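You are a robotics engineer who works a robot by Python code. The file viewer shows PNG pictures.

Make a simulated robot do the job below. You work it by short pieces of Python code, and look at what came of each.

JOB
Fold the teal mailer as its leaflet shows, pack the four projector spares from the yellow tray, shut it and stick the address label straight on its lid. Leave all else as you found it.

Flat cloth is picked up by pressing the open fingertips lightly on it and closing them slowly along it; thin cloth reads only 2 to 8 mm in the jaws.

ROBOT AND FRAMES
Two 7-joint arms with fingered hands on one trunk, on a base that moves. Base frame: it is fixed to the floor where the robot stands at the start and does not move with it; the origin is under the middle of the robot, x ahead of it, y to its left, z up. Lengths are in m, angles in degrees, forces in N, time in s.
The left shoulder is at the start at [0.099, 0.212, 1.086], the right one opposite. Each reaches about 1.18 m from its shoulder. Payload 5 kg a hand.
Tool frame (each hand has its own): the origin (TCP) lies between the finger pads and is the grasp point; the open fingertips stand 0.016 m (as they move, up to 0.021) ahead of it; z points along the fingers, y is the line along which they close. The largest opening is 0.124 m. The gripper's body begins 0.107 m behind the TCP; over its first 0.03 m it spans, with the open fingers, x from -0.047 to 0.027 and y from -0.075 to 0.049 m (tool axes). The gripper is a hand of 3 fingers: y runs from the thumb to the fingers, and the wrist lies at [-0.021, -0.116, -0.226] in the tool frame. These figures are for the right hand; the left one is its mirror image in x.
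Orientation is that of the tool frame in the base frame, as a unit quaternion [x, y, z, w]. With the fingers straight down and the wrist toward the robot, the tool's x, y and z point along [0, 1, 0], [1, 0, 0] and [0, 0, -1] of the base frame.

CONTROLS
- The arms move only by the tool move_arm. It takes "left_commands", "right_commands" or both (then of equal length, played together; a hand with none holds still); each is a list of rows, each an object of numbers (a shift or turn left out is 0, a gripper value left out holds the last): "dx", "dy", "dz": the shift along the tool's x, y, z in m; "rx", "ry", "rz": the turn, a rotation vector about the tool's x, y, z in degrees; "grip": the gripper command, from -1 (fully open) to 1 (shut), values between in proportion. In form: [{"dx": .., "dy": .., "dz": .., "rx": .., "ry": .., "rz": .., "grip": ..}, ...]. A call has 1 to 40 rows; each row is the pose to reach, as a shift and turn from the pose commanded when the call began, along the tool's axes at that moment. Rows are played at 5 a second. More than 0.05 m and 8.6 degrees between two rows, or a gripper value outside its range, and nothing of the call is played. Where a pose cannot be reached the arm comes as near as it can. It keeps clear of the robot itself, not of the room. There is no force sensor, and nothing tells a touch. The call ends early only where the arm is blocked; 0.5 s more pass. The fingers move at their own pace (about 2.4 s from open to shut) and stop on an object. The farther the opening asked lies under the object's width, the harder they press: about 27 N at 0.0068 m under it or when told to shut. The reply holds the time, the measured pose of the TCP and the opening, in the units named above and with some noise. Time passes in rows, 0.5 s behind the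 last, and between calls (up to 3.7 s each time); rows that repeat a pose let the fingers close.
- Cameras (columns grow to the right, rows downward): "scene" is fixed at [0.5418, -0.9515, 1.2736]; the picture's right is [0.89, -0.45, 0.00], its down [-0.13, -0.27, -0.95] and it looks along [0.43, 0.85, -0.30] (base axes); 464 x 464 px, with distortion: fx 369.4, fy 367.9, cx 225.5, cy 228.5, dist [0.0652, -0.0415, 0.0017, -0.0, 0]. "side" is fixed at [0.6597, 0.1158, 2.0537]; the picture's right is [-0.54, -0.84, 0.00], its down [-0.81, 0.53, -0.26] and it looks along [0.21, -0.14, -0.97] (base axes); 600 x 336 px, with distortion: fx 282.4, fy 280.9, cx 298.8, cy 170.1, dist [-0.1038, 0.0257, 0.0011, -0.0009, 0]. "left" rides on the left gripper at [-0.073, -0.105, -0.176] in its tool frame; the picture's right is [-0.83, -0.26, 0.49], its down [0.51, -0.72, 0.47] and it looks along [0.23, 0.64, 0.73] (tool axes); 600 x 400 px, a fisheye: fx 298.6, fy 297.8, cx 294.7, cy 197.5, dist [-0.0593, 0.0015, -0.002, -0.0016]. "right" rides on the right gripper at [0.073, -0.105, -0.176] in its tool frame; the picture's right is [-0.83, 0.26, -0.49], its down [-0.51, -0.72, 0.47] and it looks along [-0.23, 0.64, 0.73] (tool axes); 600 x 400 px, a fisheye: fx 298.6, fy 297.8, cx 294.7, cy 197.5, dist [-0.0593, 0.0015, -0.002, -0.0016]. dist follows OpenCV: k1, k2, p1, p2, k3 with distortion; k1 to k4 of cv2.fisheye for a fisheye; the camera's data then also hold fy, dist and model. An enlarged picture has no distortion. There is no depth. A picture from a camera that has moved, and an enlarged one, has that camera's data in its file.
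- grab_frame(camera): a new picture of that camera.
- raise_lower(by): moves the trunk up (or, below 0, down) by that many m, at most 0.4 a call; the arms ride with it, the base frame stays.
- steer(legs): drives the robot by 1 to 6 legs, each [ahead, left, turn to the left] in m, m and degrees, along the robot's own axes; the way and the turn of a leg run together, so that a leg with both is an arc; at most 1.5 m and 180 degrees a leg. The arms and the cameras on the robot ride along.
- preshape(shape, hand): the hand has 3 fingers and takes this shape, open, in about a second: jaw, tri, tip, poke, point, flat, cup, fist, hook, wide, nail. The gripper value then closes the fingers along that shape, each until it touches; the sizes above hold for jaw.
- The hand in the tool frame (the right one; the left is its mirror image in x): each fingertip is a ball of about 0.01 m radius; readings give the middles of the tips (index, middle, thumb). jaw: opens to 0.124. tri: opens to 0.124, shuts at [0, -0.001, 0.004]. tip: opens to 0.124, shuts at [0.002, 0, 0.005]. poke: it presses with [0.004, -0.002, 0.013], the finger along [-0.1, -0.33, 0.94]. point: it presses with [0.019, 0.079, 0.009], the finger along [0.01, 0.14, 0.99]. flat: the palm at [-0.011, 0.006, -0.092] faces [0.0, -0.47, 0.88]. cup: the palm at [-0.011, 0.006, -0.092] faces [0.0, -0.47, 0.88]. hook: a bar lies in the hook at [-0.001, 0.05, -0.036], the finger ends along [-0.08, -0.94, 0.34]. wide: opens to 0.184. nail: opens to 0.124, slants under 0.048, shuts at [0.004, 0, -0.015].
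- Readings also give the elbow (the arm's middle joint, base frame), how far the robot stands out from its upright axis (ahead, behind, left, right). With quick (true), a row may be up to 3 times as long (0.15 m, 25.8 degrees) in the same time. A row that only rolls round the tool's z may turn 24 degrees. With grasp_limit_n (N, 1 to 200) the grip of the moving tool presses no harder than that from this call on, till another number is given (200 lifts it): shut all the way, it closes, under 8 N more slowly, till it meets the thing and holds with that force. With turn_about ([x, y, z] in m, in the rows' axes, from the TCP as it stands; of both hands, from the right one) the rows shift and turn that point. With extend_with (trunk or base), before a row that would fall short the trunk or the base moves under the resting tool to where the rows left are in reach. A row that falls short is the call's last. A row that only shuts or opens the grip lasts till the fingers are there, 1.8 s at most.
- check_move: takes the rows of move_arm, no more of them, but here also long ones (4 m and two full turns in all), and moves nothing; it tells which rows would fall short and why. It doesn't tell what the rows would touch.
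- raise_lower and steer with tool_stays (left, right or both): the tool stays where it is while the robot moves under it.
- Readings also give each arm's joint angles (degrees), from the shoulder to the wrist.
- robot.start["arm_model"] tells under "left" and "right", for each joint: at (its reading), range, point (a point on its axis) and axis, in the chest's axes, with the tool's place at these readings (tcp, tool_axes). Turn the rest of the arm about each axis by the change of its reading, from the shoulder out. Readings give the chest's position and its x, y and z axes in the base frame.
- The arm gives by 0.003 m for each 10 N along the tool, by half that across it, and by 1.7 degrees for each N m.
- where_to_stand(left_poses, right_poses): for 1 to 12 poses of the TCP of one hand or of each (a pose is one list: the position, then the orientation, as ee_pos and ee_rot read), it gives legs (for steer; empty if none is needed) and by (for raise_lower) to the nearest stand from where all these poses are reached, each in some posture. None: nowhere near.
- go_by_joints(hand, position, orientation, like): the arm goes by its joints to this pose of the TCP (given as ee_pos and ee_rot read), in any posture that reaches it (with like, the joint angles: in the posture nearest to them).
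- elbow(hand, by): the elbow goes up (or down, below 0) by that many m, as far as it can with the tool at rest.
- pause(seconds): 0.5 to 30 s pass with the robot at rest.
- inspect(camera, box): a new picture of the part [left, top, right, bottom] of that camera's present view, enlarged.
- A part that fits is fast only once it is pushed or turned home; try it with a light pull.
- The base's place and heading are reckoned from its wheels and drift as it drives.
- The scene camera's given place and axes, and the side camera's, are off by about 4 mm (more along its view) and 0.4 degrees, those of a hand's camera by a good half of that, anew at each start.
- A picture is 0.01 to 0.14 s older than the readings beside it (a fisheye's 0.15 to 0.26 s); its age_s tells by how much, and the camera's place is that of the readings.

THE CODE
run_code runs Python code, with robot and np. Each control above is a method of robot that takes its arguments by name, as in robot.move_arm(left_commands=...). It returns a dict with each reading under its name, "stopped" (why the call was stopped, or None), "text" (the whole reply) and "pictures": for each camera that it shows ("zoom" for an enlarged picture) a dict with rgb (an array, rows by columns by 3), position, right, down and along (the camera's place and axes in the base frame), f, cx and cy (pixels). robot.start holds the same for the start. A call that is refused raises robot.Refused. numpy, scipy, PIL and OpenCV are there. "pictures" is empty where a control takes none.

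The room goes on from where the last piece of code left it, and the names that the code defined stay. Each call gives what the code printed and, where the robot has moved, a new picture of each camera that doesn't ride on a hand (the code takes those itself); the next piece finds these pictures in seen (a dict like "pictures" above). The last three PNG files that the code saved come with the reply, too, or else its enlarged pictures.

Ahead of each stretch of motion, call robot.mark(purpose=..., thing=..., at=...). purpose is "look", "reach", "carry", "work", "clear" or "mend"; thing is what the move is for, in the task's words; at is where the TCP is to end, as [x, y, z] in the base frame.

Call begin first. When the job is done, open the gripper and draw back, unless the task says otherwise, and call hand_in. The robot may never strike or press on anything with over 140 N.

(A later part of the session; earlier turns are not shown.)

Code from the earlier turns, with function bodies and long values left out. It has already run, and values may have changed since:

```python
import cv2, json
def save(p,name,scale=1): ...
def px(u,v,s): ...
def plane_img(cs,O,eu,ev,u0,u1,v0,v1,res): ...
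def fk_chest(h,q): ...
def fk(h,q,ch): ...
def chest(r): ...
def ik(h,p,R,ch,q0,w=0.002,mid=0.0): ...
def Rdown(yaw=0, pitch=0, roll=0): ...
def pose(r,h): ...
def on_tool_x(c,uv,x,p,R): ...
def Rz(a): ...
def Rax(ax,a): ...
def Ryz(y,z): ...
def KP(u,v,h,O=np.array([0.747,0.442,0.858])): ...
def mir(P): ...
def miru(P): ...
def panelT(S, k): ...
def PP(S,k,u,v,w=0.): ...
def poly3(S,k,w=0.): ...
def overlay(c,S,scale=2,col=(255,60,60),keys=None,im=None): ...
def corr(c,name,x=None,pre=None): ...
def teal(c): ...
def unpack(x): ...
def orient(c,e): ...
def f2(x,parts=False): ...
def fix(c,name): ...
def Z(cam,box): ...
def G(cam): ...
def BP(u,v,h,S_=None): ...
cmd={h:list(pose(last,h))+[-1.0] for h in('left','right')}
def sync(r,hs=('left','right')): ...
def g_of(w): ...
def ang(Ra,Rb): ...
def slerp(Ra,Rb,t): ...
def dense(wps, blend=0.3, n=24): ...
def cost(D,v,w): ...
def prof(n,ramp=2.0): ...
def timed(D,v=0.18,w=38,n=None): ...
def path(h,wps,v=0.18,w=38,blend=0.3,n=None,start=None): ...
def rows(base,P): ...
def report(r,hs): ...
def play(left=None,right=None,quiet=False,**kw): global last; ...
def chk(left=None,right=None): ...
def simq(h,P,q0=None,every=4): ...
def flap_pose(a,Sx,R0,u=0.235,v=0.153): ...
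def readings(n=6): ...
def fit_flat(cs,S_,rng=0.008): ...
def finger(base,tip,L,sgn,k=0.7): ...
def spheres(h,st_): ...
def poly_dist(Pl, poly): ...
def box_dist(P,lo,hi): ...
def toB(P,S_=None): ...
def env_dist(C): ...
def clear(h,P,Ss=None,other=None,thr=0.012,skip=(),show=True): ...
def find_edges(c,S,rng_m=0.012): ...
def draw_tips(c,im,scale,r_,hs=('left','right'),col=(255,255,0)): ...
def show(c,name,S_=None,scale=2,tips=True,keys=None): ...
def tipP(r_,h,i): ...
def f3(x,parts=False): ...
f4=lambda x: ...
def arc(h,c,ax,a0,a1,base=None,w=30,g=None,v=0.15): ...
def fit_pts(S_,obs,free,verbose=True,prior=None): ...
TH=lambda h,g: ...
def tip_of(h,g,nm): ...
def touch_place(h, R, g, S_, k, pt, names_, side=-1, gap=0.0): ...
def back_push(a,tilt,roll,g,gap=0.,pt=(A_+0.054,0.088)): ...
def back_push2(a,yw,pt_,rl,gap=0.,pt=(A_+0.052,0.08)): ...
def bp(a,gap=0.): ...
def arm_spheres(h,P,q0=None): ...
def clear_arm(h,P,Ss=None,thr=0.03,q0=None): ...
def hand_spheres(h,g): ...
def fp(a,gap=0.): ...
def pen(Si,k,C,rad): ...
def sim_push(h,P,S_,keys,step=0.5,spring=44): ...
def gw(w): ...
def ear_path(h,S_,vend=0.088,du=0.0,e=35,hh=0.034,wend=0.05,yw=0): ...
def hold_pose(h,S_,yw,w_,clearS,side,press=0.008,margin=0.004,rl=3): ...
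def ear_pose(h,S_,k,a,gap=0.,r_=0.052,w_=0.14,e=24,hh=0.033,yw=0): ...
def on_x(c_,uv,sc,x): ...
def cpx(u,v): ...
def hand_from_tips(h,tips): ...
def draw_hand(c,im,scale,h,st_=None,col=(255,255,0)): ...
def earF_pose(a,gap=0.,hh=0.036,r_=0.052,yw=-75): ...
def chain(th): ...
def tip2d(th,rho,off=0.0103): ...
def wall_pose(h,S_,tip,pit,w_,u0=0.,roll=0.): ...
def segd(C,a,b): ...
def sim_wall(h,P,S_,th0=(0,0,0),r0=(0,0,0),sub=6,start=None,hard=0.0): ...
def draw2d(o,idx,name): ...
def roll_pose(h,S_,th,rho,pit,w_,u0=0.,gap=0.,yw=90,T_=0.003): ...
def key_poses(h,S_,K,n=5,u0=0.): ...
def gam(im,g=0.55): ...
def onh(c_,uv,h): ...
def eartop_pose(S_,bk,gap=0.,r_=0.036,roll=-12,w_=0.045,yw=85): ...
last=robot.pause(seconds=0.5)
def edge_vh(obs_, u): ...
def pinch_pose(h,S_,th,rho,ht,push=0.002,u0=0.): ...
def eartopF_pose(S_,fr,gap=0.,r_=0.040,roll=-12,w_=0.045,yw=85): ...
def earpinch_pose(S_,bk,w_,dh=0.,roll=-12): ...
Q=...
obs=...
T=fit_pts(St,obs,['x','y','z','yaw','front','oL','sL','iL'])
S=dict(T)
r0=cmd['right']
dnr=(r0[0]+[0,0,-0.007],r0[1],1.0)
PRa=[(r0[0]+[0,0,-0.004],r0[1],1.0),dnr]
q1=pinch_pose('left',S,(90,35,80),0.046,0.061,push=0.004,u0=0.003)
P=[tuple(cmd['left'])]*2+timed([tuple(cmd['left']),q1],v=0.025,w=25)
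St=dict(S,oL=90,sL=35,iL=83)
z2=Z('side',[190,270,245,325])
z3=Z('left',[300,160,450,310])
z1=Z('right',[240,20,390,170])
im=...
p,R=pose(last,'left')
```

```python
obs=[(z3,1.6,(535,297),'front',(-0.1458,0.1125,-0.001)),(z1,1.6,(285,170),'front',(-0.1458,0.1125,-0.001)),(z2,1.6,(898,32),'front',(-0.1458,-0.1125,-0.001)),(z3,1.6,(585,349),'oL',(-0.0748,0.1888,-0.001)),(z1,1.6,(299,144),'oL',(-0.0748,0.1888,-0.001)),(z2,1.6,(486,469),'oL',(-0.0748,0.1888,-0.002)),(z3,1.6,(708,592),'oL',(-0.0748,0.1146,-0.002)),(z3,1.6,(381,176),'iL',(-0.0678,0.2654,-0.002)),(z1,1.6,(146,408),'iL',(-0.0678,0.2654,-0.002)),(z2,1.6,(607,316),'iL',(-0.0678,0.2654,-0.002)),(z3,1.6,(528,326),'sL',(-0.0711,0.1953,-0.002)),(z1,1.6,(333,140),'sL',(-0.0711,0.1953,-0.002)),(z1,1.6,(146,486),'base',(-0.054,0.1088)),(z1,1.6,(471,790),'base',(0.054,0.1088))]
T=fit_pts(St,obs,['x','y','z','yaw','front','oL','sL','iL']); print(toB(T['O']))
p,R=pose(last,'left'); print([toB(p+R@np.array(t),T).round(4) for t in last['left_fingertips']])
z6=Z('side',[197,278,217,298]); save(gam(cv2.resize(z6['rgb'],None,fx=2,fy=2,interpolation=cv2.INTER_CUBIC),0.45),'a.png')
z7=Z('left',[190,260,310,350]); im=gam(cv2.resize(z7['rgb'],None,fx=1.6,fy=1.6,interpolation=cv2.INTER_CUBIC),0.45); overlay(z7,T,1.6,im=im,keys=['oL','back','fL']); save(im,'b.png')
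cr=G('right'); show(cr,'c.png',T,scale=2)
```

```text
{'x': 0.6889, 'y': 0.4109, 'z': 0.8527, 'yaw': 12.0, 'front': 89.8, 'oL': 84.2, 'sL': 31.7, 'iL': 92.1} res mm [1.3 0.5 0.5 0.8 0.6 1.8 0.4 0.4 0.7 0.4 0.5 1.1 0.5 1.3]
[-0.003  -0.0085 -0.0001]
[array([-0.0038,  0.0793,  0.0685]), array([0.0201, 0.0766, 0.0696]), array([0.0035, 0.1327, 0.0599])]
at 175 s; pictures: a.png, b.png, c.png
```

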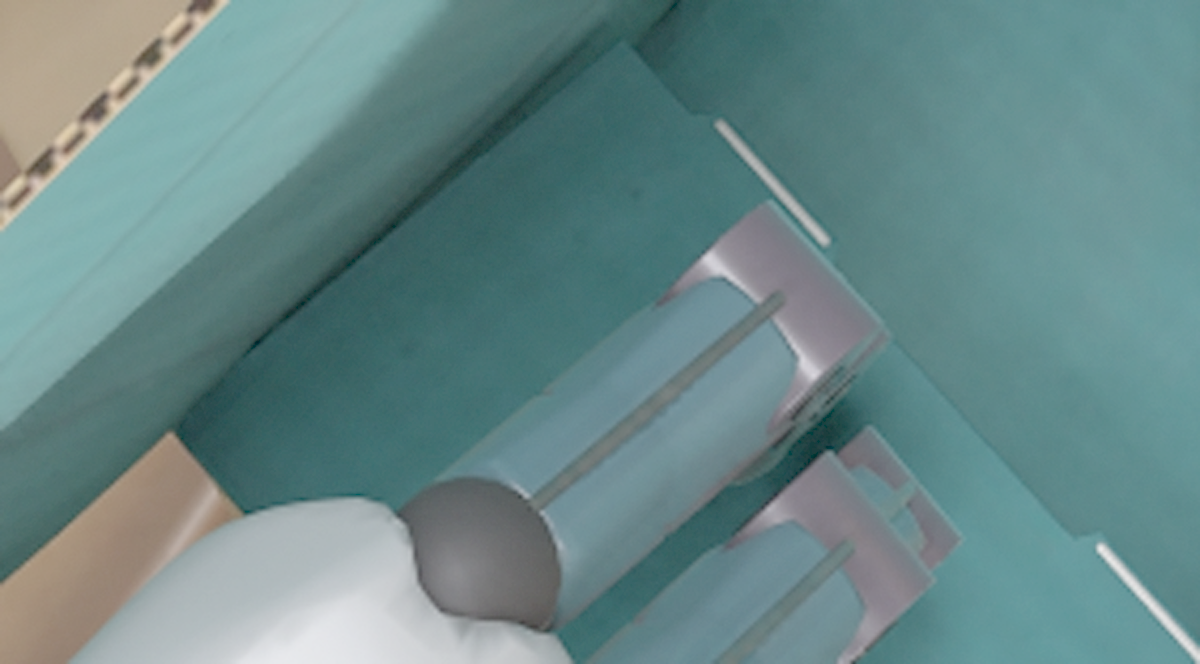

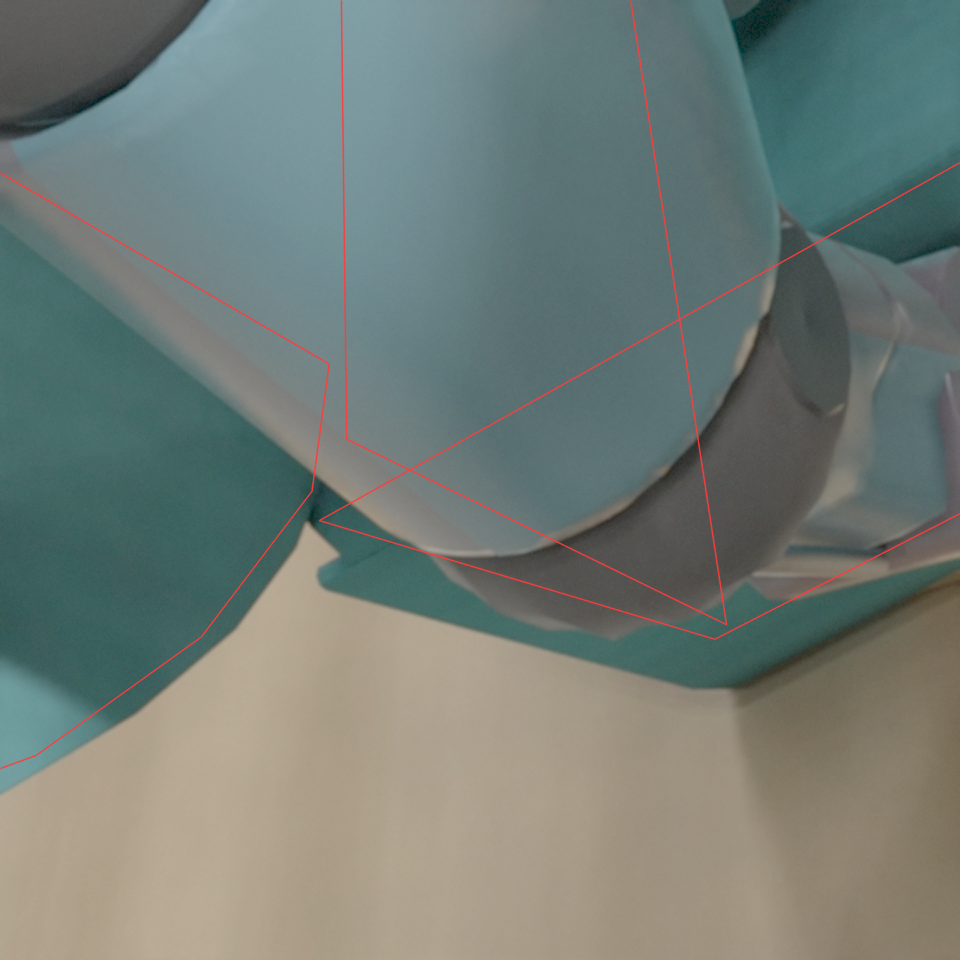

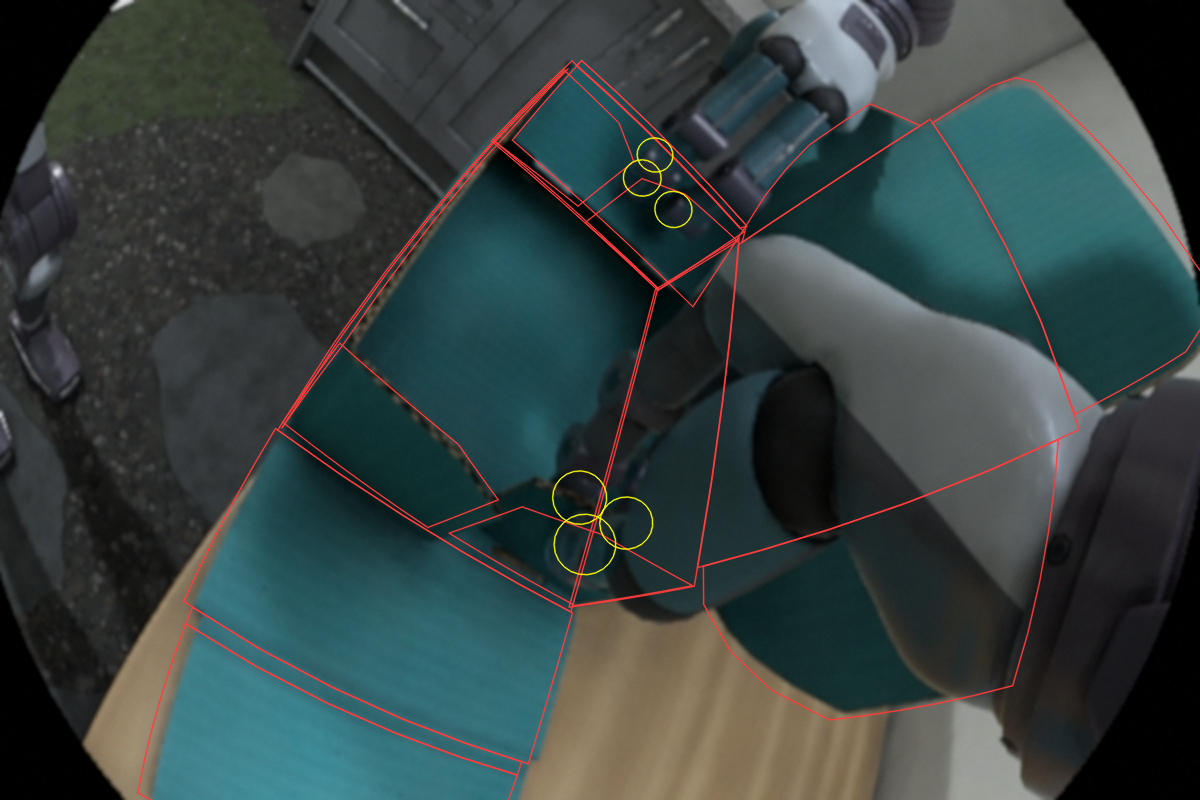

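```python
z7=Z('left',[200,285,250,335]); save(gam(cv2.resize(z7['rgb'],None,fx=1.5,fy=1.5,interpolation=cv2.INTER_CUBIC),0.4),'a.png')
z8=Z('right',[345,88,395,138]); save(gam(cv2.resize(z8['rgb'],None,fx=1.5,fy=1.5,interpolation=cv2.INTER_CUBIC),0.4),'b.png')
cz=Z('side',[180,230,290,330]); im=gam(cv2.resize(cz['rgb'],None,fx=2,fy=2,interpolation=cv2.INTER_CUBIC),0.7); overlay(cz,T,2,im=im,keys=['back','lid','fL','fR','oL','oR','iR','front']); save(im,'c.png')
```

```text
at 175 s; pictures: a.png, b.png, c.png
```

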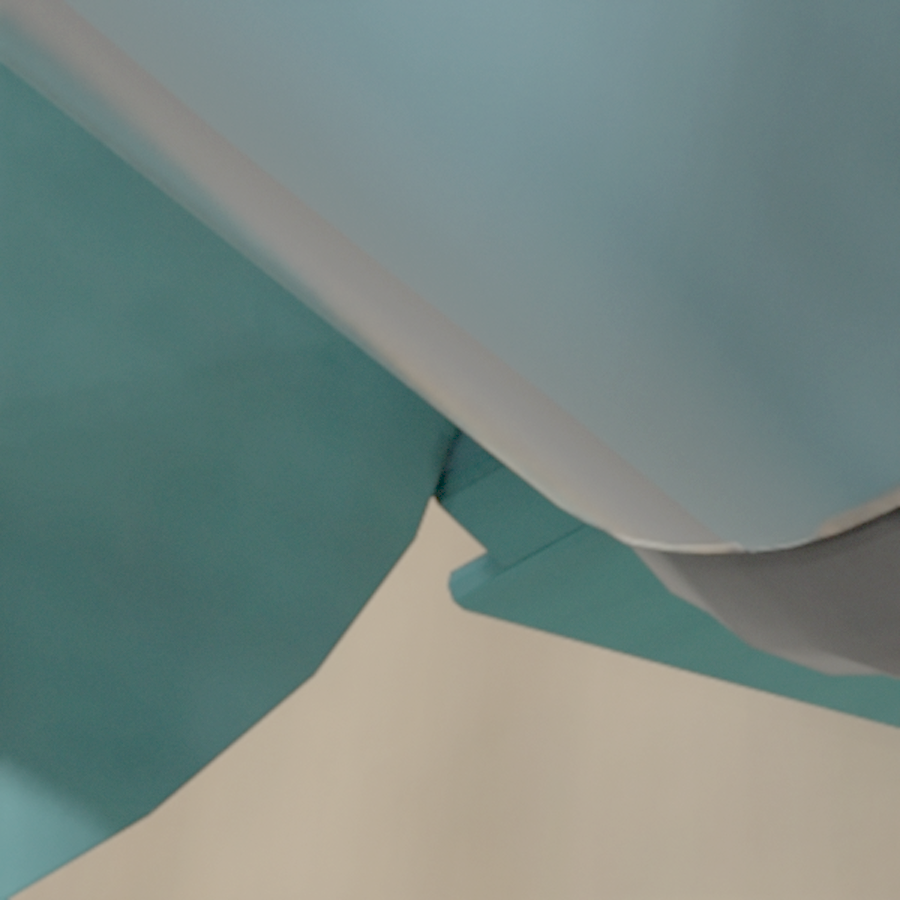

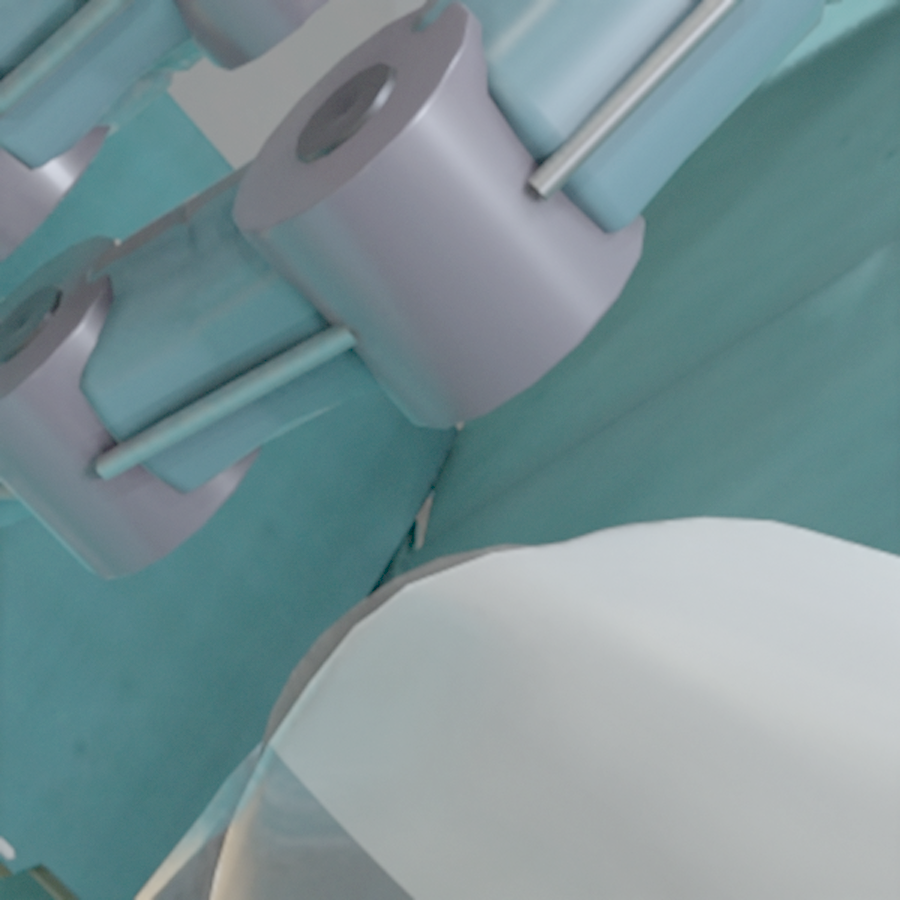

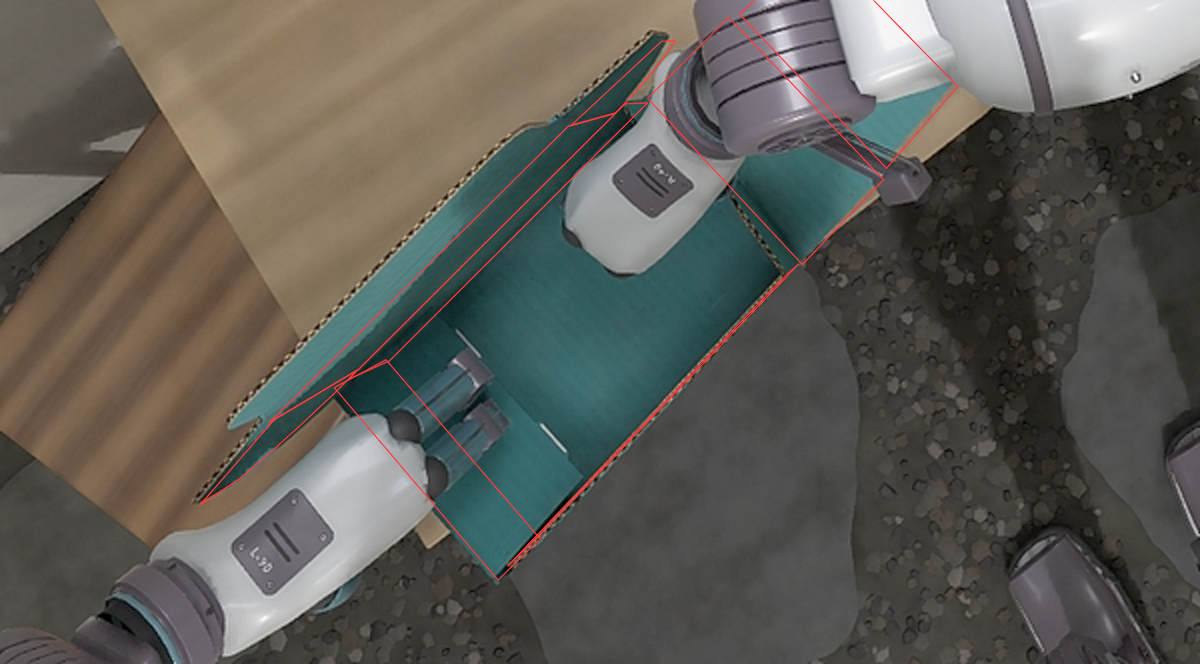

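```python
S=dict(T,yaw=11.6,back=87.,lid=1.,eBR=90.,eFR=88.); S['O']=np.array([T['O'][0]+0.0008,T['O'][1],0.8528])
r0=cmd['right']; b=toB(r0[0]); print(b,toB(pose(last,'right')[0]))
o1=(BP(b[0]+0.003,-0.1125-0.008,b[2]+0.010),r0[1],1.0)
P1=path('right',[(r0[0]+[0,0,0.008],None,1.0),o1],v=0.04,blend=0.3)
P1+=[(o1[0],o1[1],gw(0.02))]
Rh=Rdown(S['yaw']+85,0.8,-3); HR3=(BP(0.0,-0.048,0.0087),Rh,gw(0.045))
P2=path('right',[(BP(b[0]+0.002,-0.1125-0.002,0.10),None,gw(0.04)),(BP(0.004,-0.047,0.105),Rh,gw(0.045)),(BP(0,-0.048,0.035),Rh,None),HR3],v=0.11,blend=0.35,start=P1[-1])
clear('right',P2,S,other=[cmd['left']],thr=0.012,skip=('base','table')); print(len(P1),len(P2))
robot.mark(purpose='mend',thing='teal mailer: hold its base again',at=[float(x) for x in HR3[0]])
play(None,P1+P2)
cz=Z('side',[180,230,290,330]); show(cz,'a.png',S,scale=2)
z3=Z('left',[300,160,450,310]); z1=Z('right',[225,20,385,180])
for z_,n_ in ((z3,'b.png'),(z1,'c.png')):
    im=gam(cv2.resize(z_['rgb'],None,fx=1.6,fy=1.6,interpolation=cv2.INTER_CUBIC)); overlay(z_,S,1.6,im=im,keys=['oL','sL','iL','front','back']); save(im,n_)
report(last,['left'])
```

```text
[ 0.0334 -0.0998  0.0458] [ 0.0334 -0.0994  0.0529]
right 11 rows: eBR/idx3 11@0, eBR/idxT 5@0, eBR/midT 5@0, eBR/th1 8@10, eBR/th2 8@10, eFR/th1 6@10, eFR/th2 7@10
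7 11
t 179.8 rows 18
right pos [0.7006 0.3645 0.8696] err mm [1.2 0.6 8.1] deg [-0.4 -0.2 -0.3] w 0.046 q [88.6, 29.8, -84.2, 108.9, 78.5, -54.3, -23.2] 
   tips [[0.0088, 0.0317, 0.0047], [-0.0158, 0.0324, 0.0046], [-0.0006, -0.0334, 0.0028]]
left pos [0.673  0.5101 0.9237] err mm [ 1.6 -1.2  2.3] deg [-0.1 -0.2 -0.1] w 0.0372 q [33.1, 60.0, -12.6, 119.1, 96.7, -71.0, -48.8] 
   tips [[-0.0078, 0.0288, 0.0052], [0.016, 0.0284, 0.0038], [0.0015, -0.0286, 0.0027]]
at 180 s; pictures: scene, side, a.png, b.png, c.png
```

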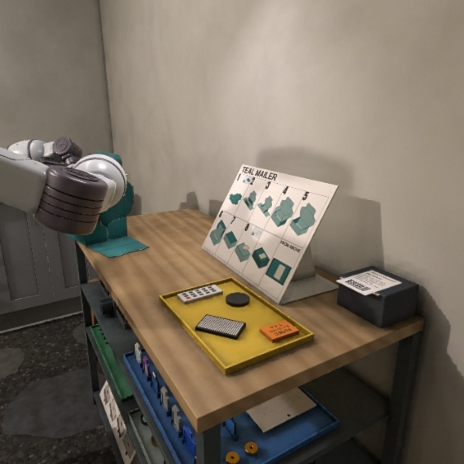

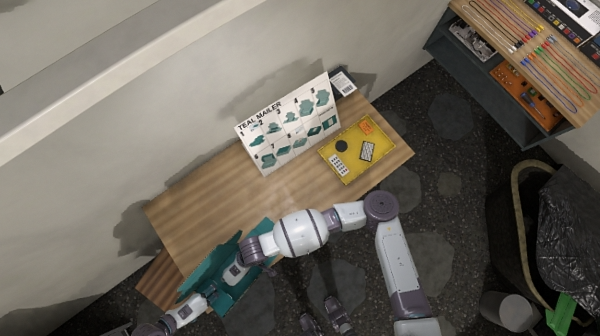

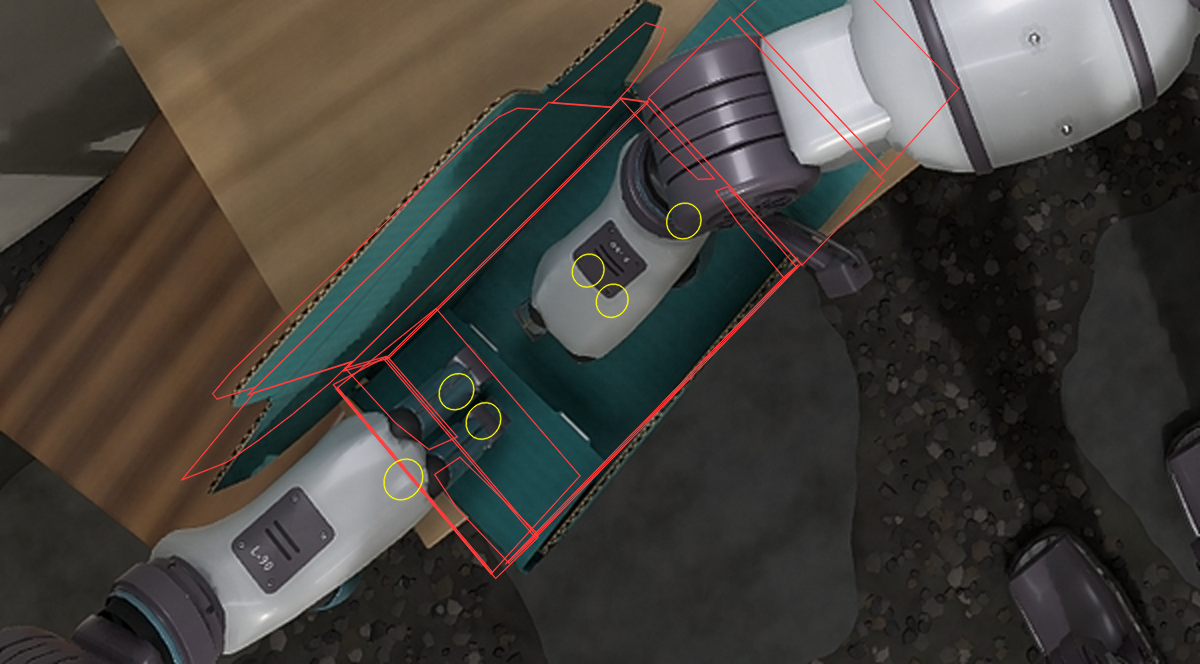

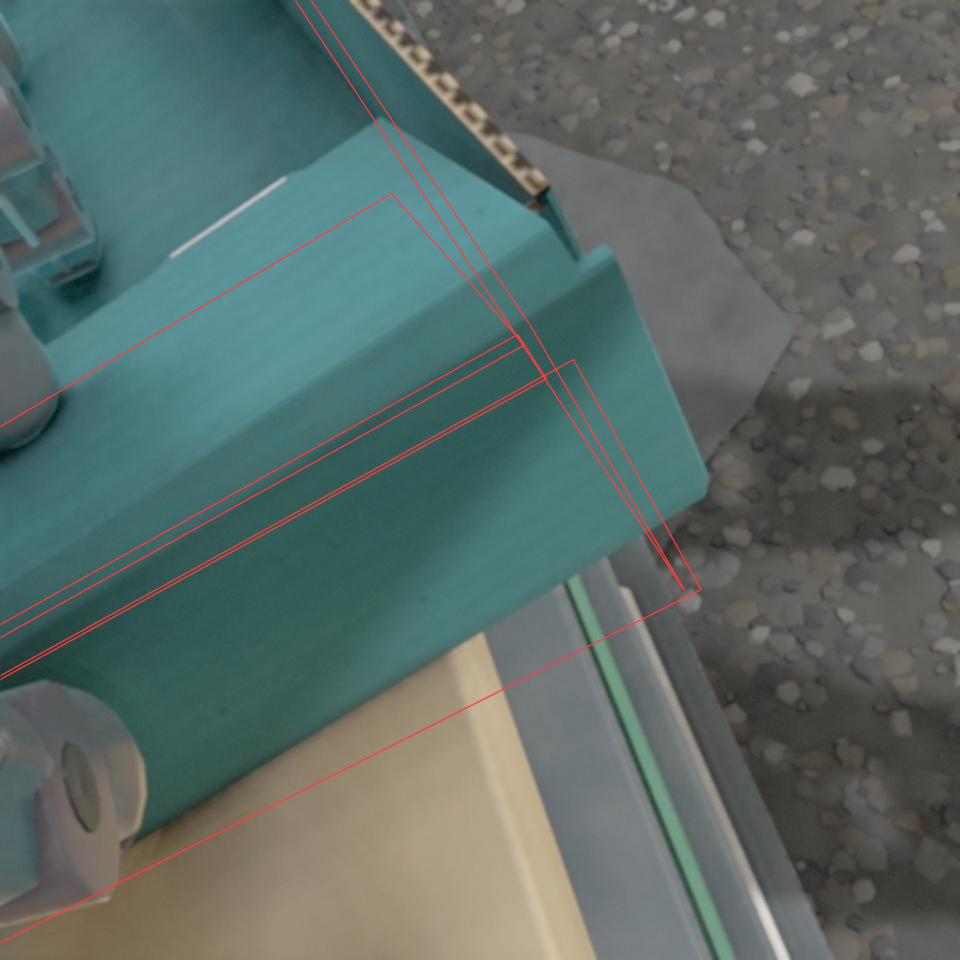

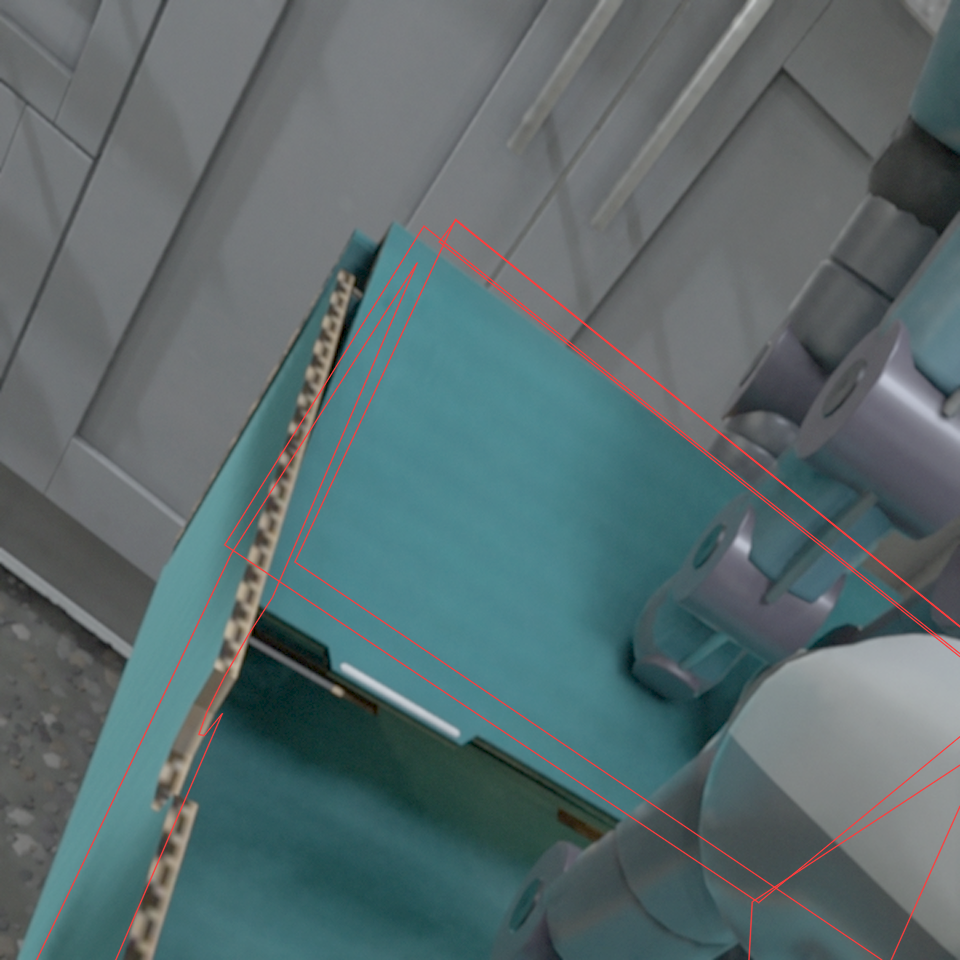

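```python
obs=[(z3,1.6,(541,192),'front',(-0.1458,0.1125,-0.001)),(z1,1.6,(347,275),'front',(-0.1458,0.1125,-0.001)),(z3,1.6,(606,247),'oL',(-0.0748,0.1888,-0.001)),(z1,1.6,(356,231),'oL',(-0.0748,0.1888,-0.001)),(cz,2,(528,572),'oL',(-0.0748,0.1888,-0.002)),(z3,1.6,(709,488),'oL',(-0.0748,0.1146,-0.002)),(z3,1.6,(380,118),'iL',(-0.0678,0.2654,-0.002)),(z3,1.6,(548,222),'sL',(-0.0711,0.1953,-0.002)),(z1,1.6,(394,223),'sL',(-0.0711,0.1953,-0.002)),(z1,1.6,(375,709),'base',(-0.0235,0.1088)),(z1,1.6,(559,816),'base',(0.0235,0.1088)),
(z3,1.6,(286,178),'iL',(-0.0505,0.267,-0.002)),(z3,1.6,(171,255),'iL',(-0.027,0.267,-0.002)),(z1,1.6,(343,666),'iL',(-0.0505,0.267,-0.002)),(z1,1.6,(458,735),'iL',(-0.027,0.267,-0.002)),(cz,2,(209,492),'fL',(0.2618,0.1675)),(cz,2,(645,0),'fR',(0.2618,-0.1675)),(cz,2,(346,412),'oL',(0.0748,0.1888,-0.002))]
cl=G('left'); cr=G('right')
T=fit_pts(S,obs,['x','y','yaw','front','oL','sL','iL','lid']); print(toB(T['O']))
p,R=pose(last,'left'); print([toB(p+R@np.array(t),T).round(4) for t in last['left_fingertips']])
show(cz,'a.png',T,scale=2); show(cl,'b.png',T,scale=2); show(cr,'c.png',T,scale=2)
```

```text
{'x': 0.6914, 'y': 0.3989, 'yaw': 15.8, 'front': 90.0, 'oL': 80.9, 'sL': 51.8, 'iL': 75.2, 'lid': 2.0} res mm [ 1.1  0.7  0.9  1.9  4.7  2.4  0.3  1.1  1.1  0.7  0.6  0.5  0.3  1.3  0.2  0.4  2.7 11.2]
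[-0.0008 -0.0121  0.    ]
[array([0.0024, 0.0835, 0.0702]), array([0.0262, 0.0821, 0.0716]), array([0.0165, 0.1396, 0.0638])]
at 180 s; pictures: a.png, b.png, c.png
```

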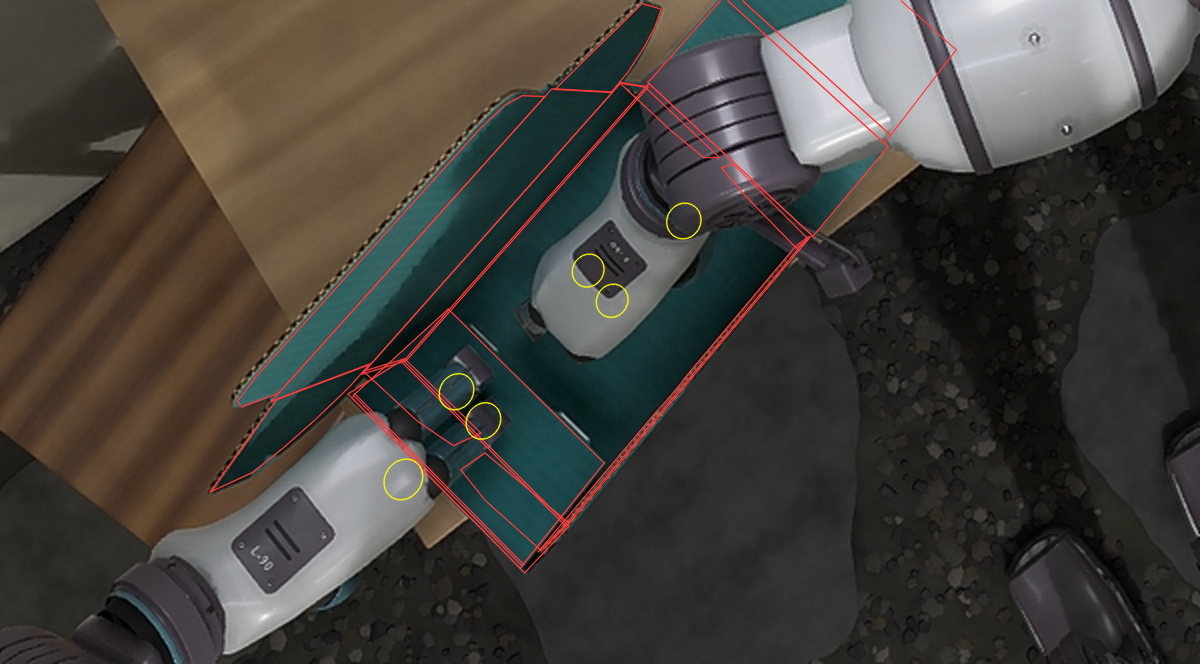

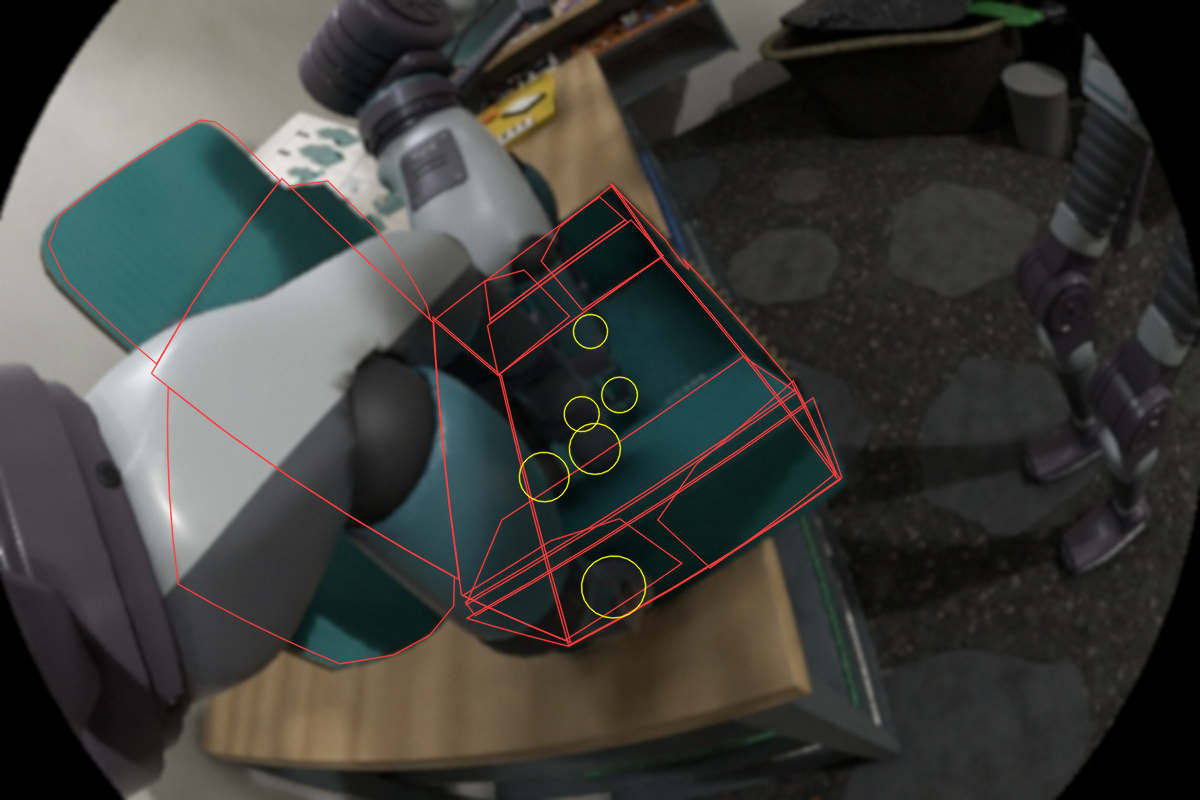

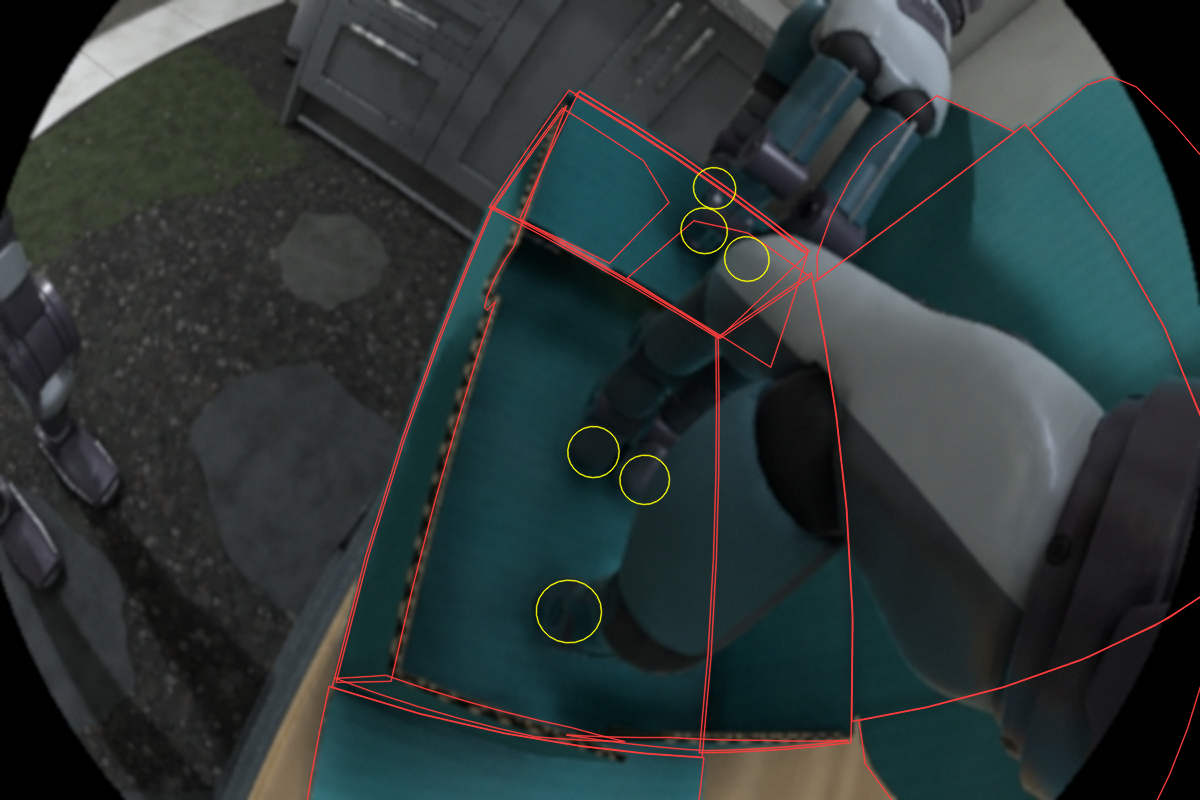

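```python
S=dict(T)
Q=[pinch_pose('left',S,(81,35,82),0.046,0.062,push=-0.002,u0=0.006),pinch_pose('left',S,(85,35,80),0.046,0.061,push=0.001,u0=0.003),pinch_pose('left',S,(90,35,80),0.046,0.060,push=0.003,u0=0.002)]
P=timed([tuple(cmd['left'])]+Q,v=0.03,w=25); print(len(P),toB(cmd['left'][0]),[toB(q_[0]).round(4).tolist() for q_ in Q])
clear('left',P,None,other=[cmd['right']],thr=0.015,skip=('table',))
robot.mark(purpose='work',thing='teal mailer: left side wall',at=[float(x) for x in P[-1][0]])
play(P)
St=dict(S,oL=90,sL=35,iL=83)
def look3(St,b2=[195,265,250,320],b3=[300,160,450,310],b1=[225,20,385,180],keys=['oL','sL','iL','front','back']):
    global z1,z2,z3
    z2=Z('side',b2); z3=Z('left',b3); z1=Z('right',b1)
    for z_,n_ in ((z2,'a.png'),(z3,'b.png'),(z1,'c.png')):
        im=gam(cv2.resize(z_['rgb'],None,fx=1.6,fy=1.6,interpolation=cv2.INTER_CUBIC),0.6); overlay(z_,St,1.6,im=im,keys=keys); save(im,n_)
    for h in ('left','right'):
        p,R=pose(last,h); print(h,[toB(p+R@np.array(t),St).round(4) for t in last[h+'_fingertips']])
look3(St)
```

```text
6 [0.0114 0.1136 0.0686] [[0.0022, 0.1072, 0.0704], [-0.0007, 0.1012, 0.07], [-0.0017, 0.0942, 0.068]]
left 6 rows: 
t 181.5 rows 6
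left pos [0.6648 0.4905 0.9225] err mm [0.8 1.4 1.7] deg [ 0.2 -0.1 -0.1] w 0.0384 q [31.2, 60.4, -13.0, 122.8, 92.7, -66.2, -42.0] 
   tips [[-0.0079, 0.0289, 0.005], [0.0148, 0.0281, 0.0051], [0.0009, -0.033, 0.0045]]
left [array([-0.0086,  0.0661,  0.0695]), array([0.0141, 0.0668, 0.0693]), array([0.0004, 0.1272, 0.0599])]
right [array([-0.0032, -0.0025,  0.012 ]), array([ 0.0203, -0.006 ,  0.0135]), array([-0.0051, -0.0685,  0.0131])]
at 181 s; pictures: scene, side, a.png, b.png, c.png
```

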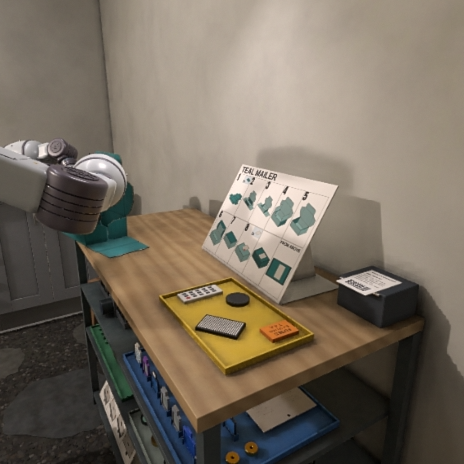

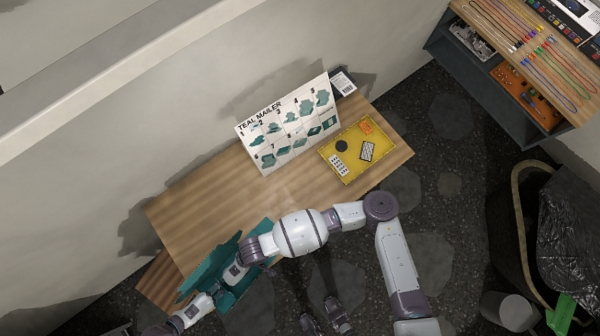

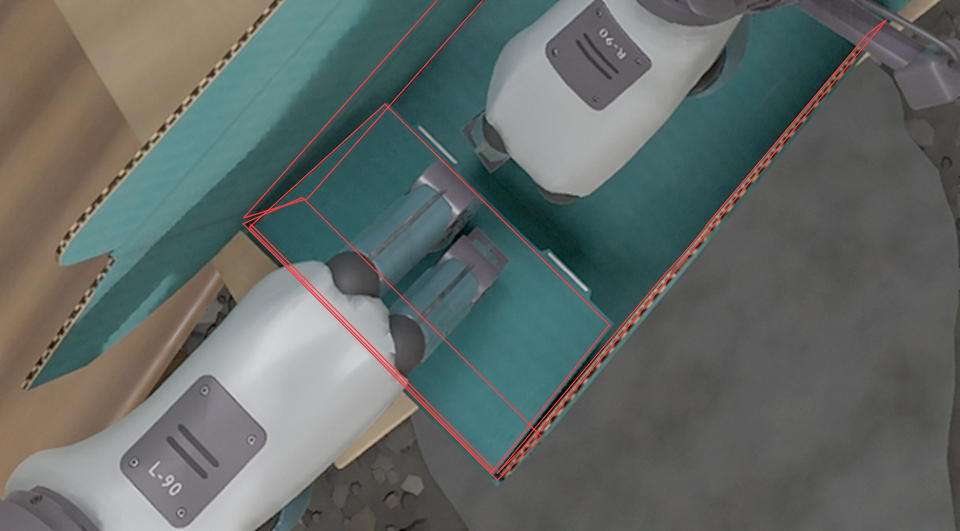

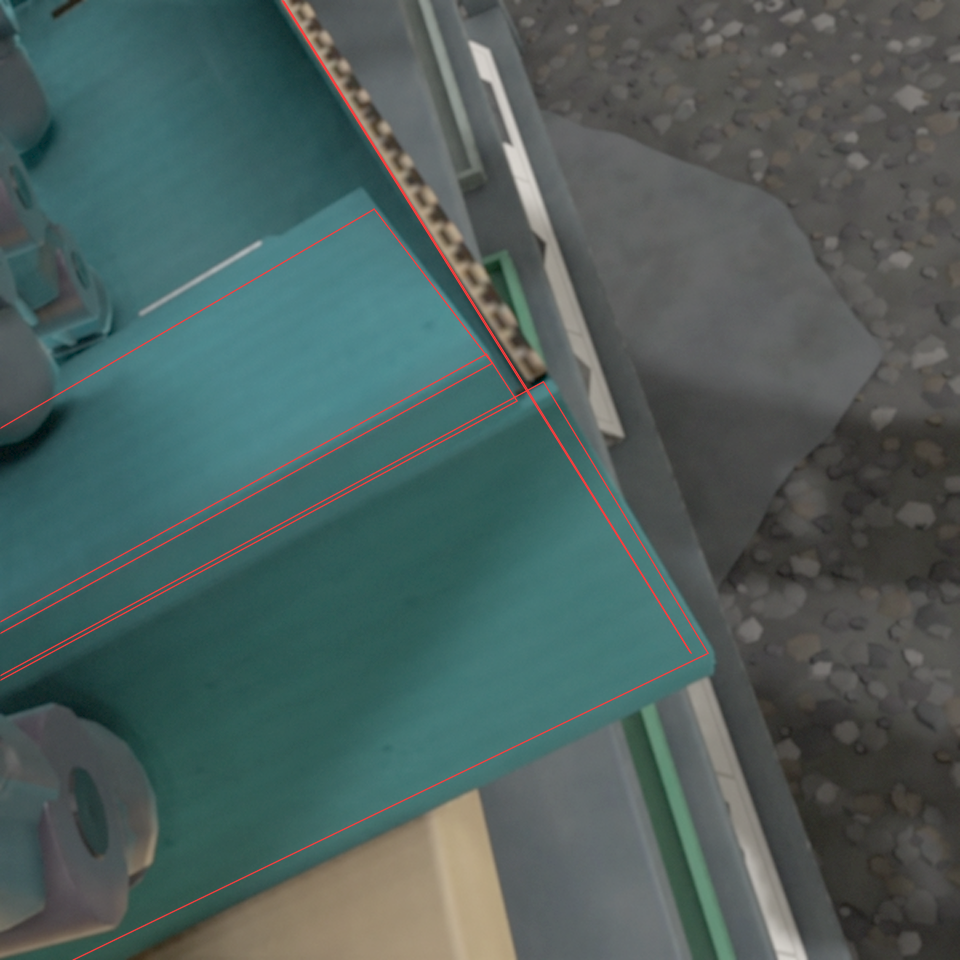

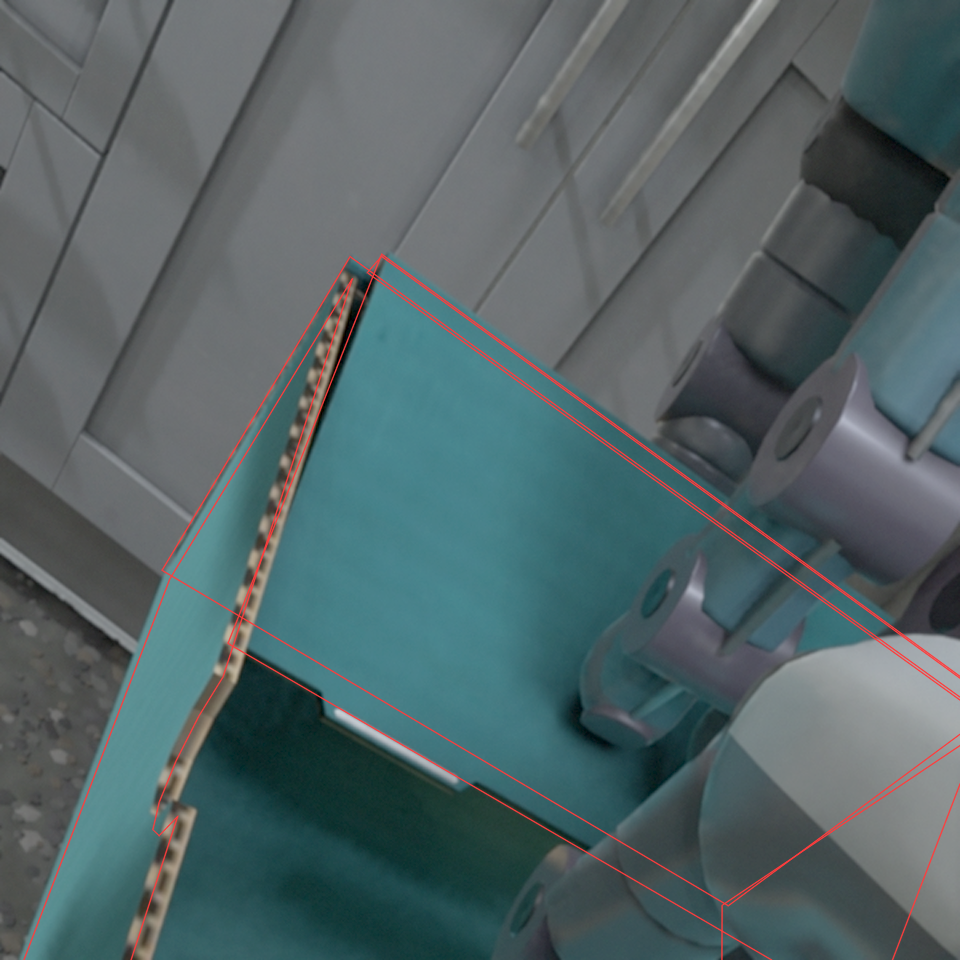

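```python
K2=[((90,36,88),0.046,0.059),((90,40,93),0.046,0.057),((90,45,96),0.045,0.054),((90,52,97),0.045,0.051)]
Q=[pinch_pose('left',S,*k,push=0.002,u0=0.002) for k in K2]
P=timed([tuple(cmd['left'])]+Q,v=0.025,w=25); print(len(P))
robot.mark(purpose='work',thing='teal mailer: left inner side panel',at=[float(x) for x in P[-1][0]])
r=play(P,grasp_limit_n=27)
e=pose(last,'left')[0]-cmd['left'][0]; print('w cmd',(1-cmd['left'][2])/2*0.184)
St=dict(S,oL=90,sL=52,iL=97)
if e[2]<0.004:
    K3=[((90,60,97),0.044,0.047),((90,67,97),0.044,0.043),((90,74,96),0.044,0.039),((90,80,95),0.043,0.036),((90,85,95),0.043,0.034)]
    P=[pinch_pose('left',S,*k,push=0.001,u0=0.002) for k in K3]; P.append((P[-1][0],P[-1][1],1.0))
    play(P,grasp_limit_n=27); St=dict(S,oL=90,sL=88,iL=92)
look3(St)
```

```text
6
t 183.2 rows 6
left pos [0.6628 0.4982 0.9073] err mm [0.2 4.  3.3] deg [ 0.1 -0.1 -0.3] w 0.0239 q [43.1, 58.9, -24.5, 124.1, 79.8, -78.9, -30.9] 
   tips [[-0.0091, 0.0129, 0.0022], [0.015, 0.0177, 0.0032], [-0.0004, -0.0194, 0.0016]]
w cmd 0.026663345699947046
t 184.9 rows 6
left pos [0.6607 0.5052 0.8967] err mm [1.1 0.4 7.7] deg [ 0.2 -0.3  0. ] w 0.0157 q [38.7, 60.7, -22.0, 123.6, 81.9, -74.1, -34.2] 
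   tips [[-0.0073, 0.0118, 0.0018], [0.0152, 0.012, 0.0016], [-0.0002, -0.0116, 0.001]]
left [array([-0.0078,  0.099 ,  0.0412]), array([0.0147, 0.0988, 0.0415]), array([-0.0007,  0.1223,  0.0438])]
right [array([-0.0052, -0.0041,  0.0111]), array([ 0.0184, -0.0074,  0.0125]), array([-0.0077, -0.0692,  0.0122])]
at 185 s; pictures: scene, side, a.png, b.png, c.png
```

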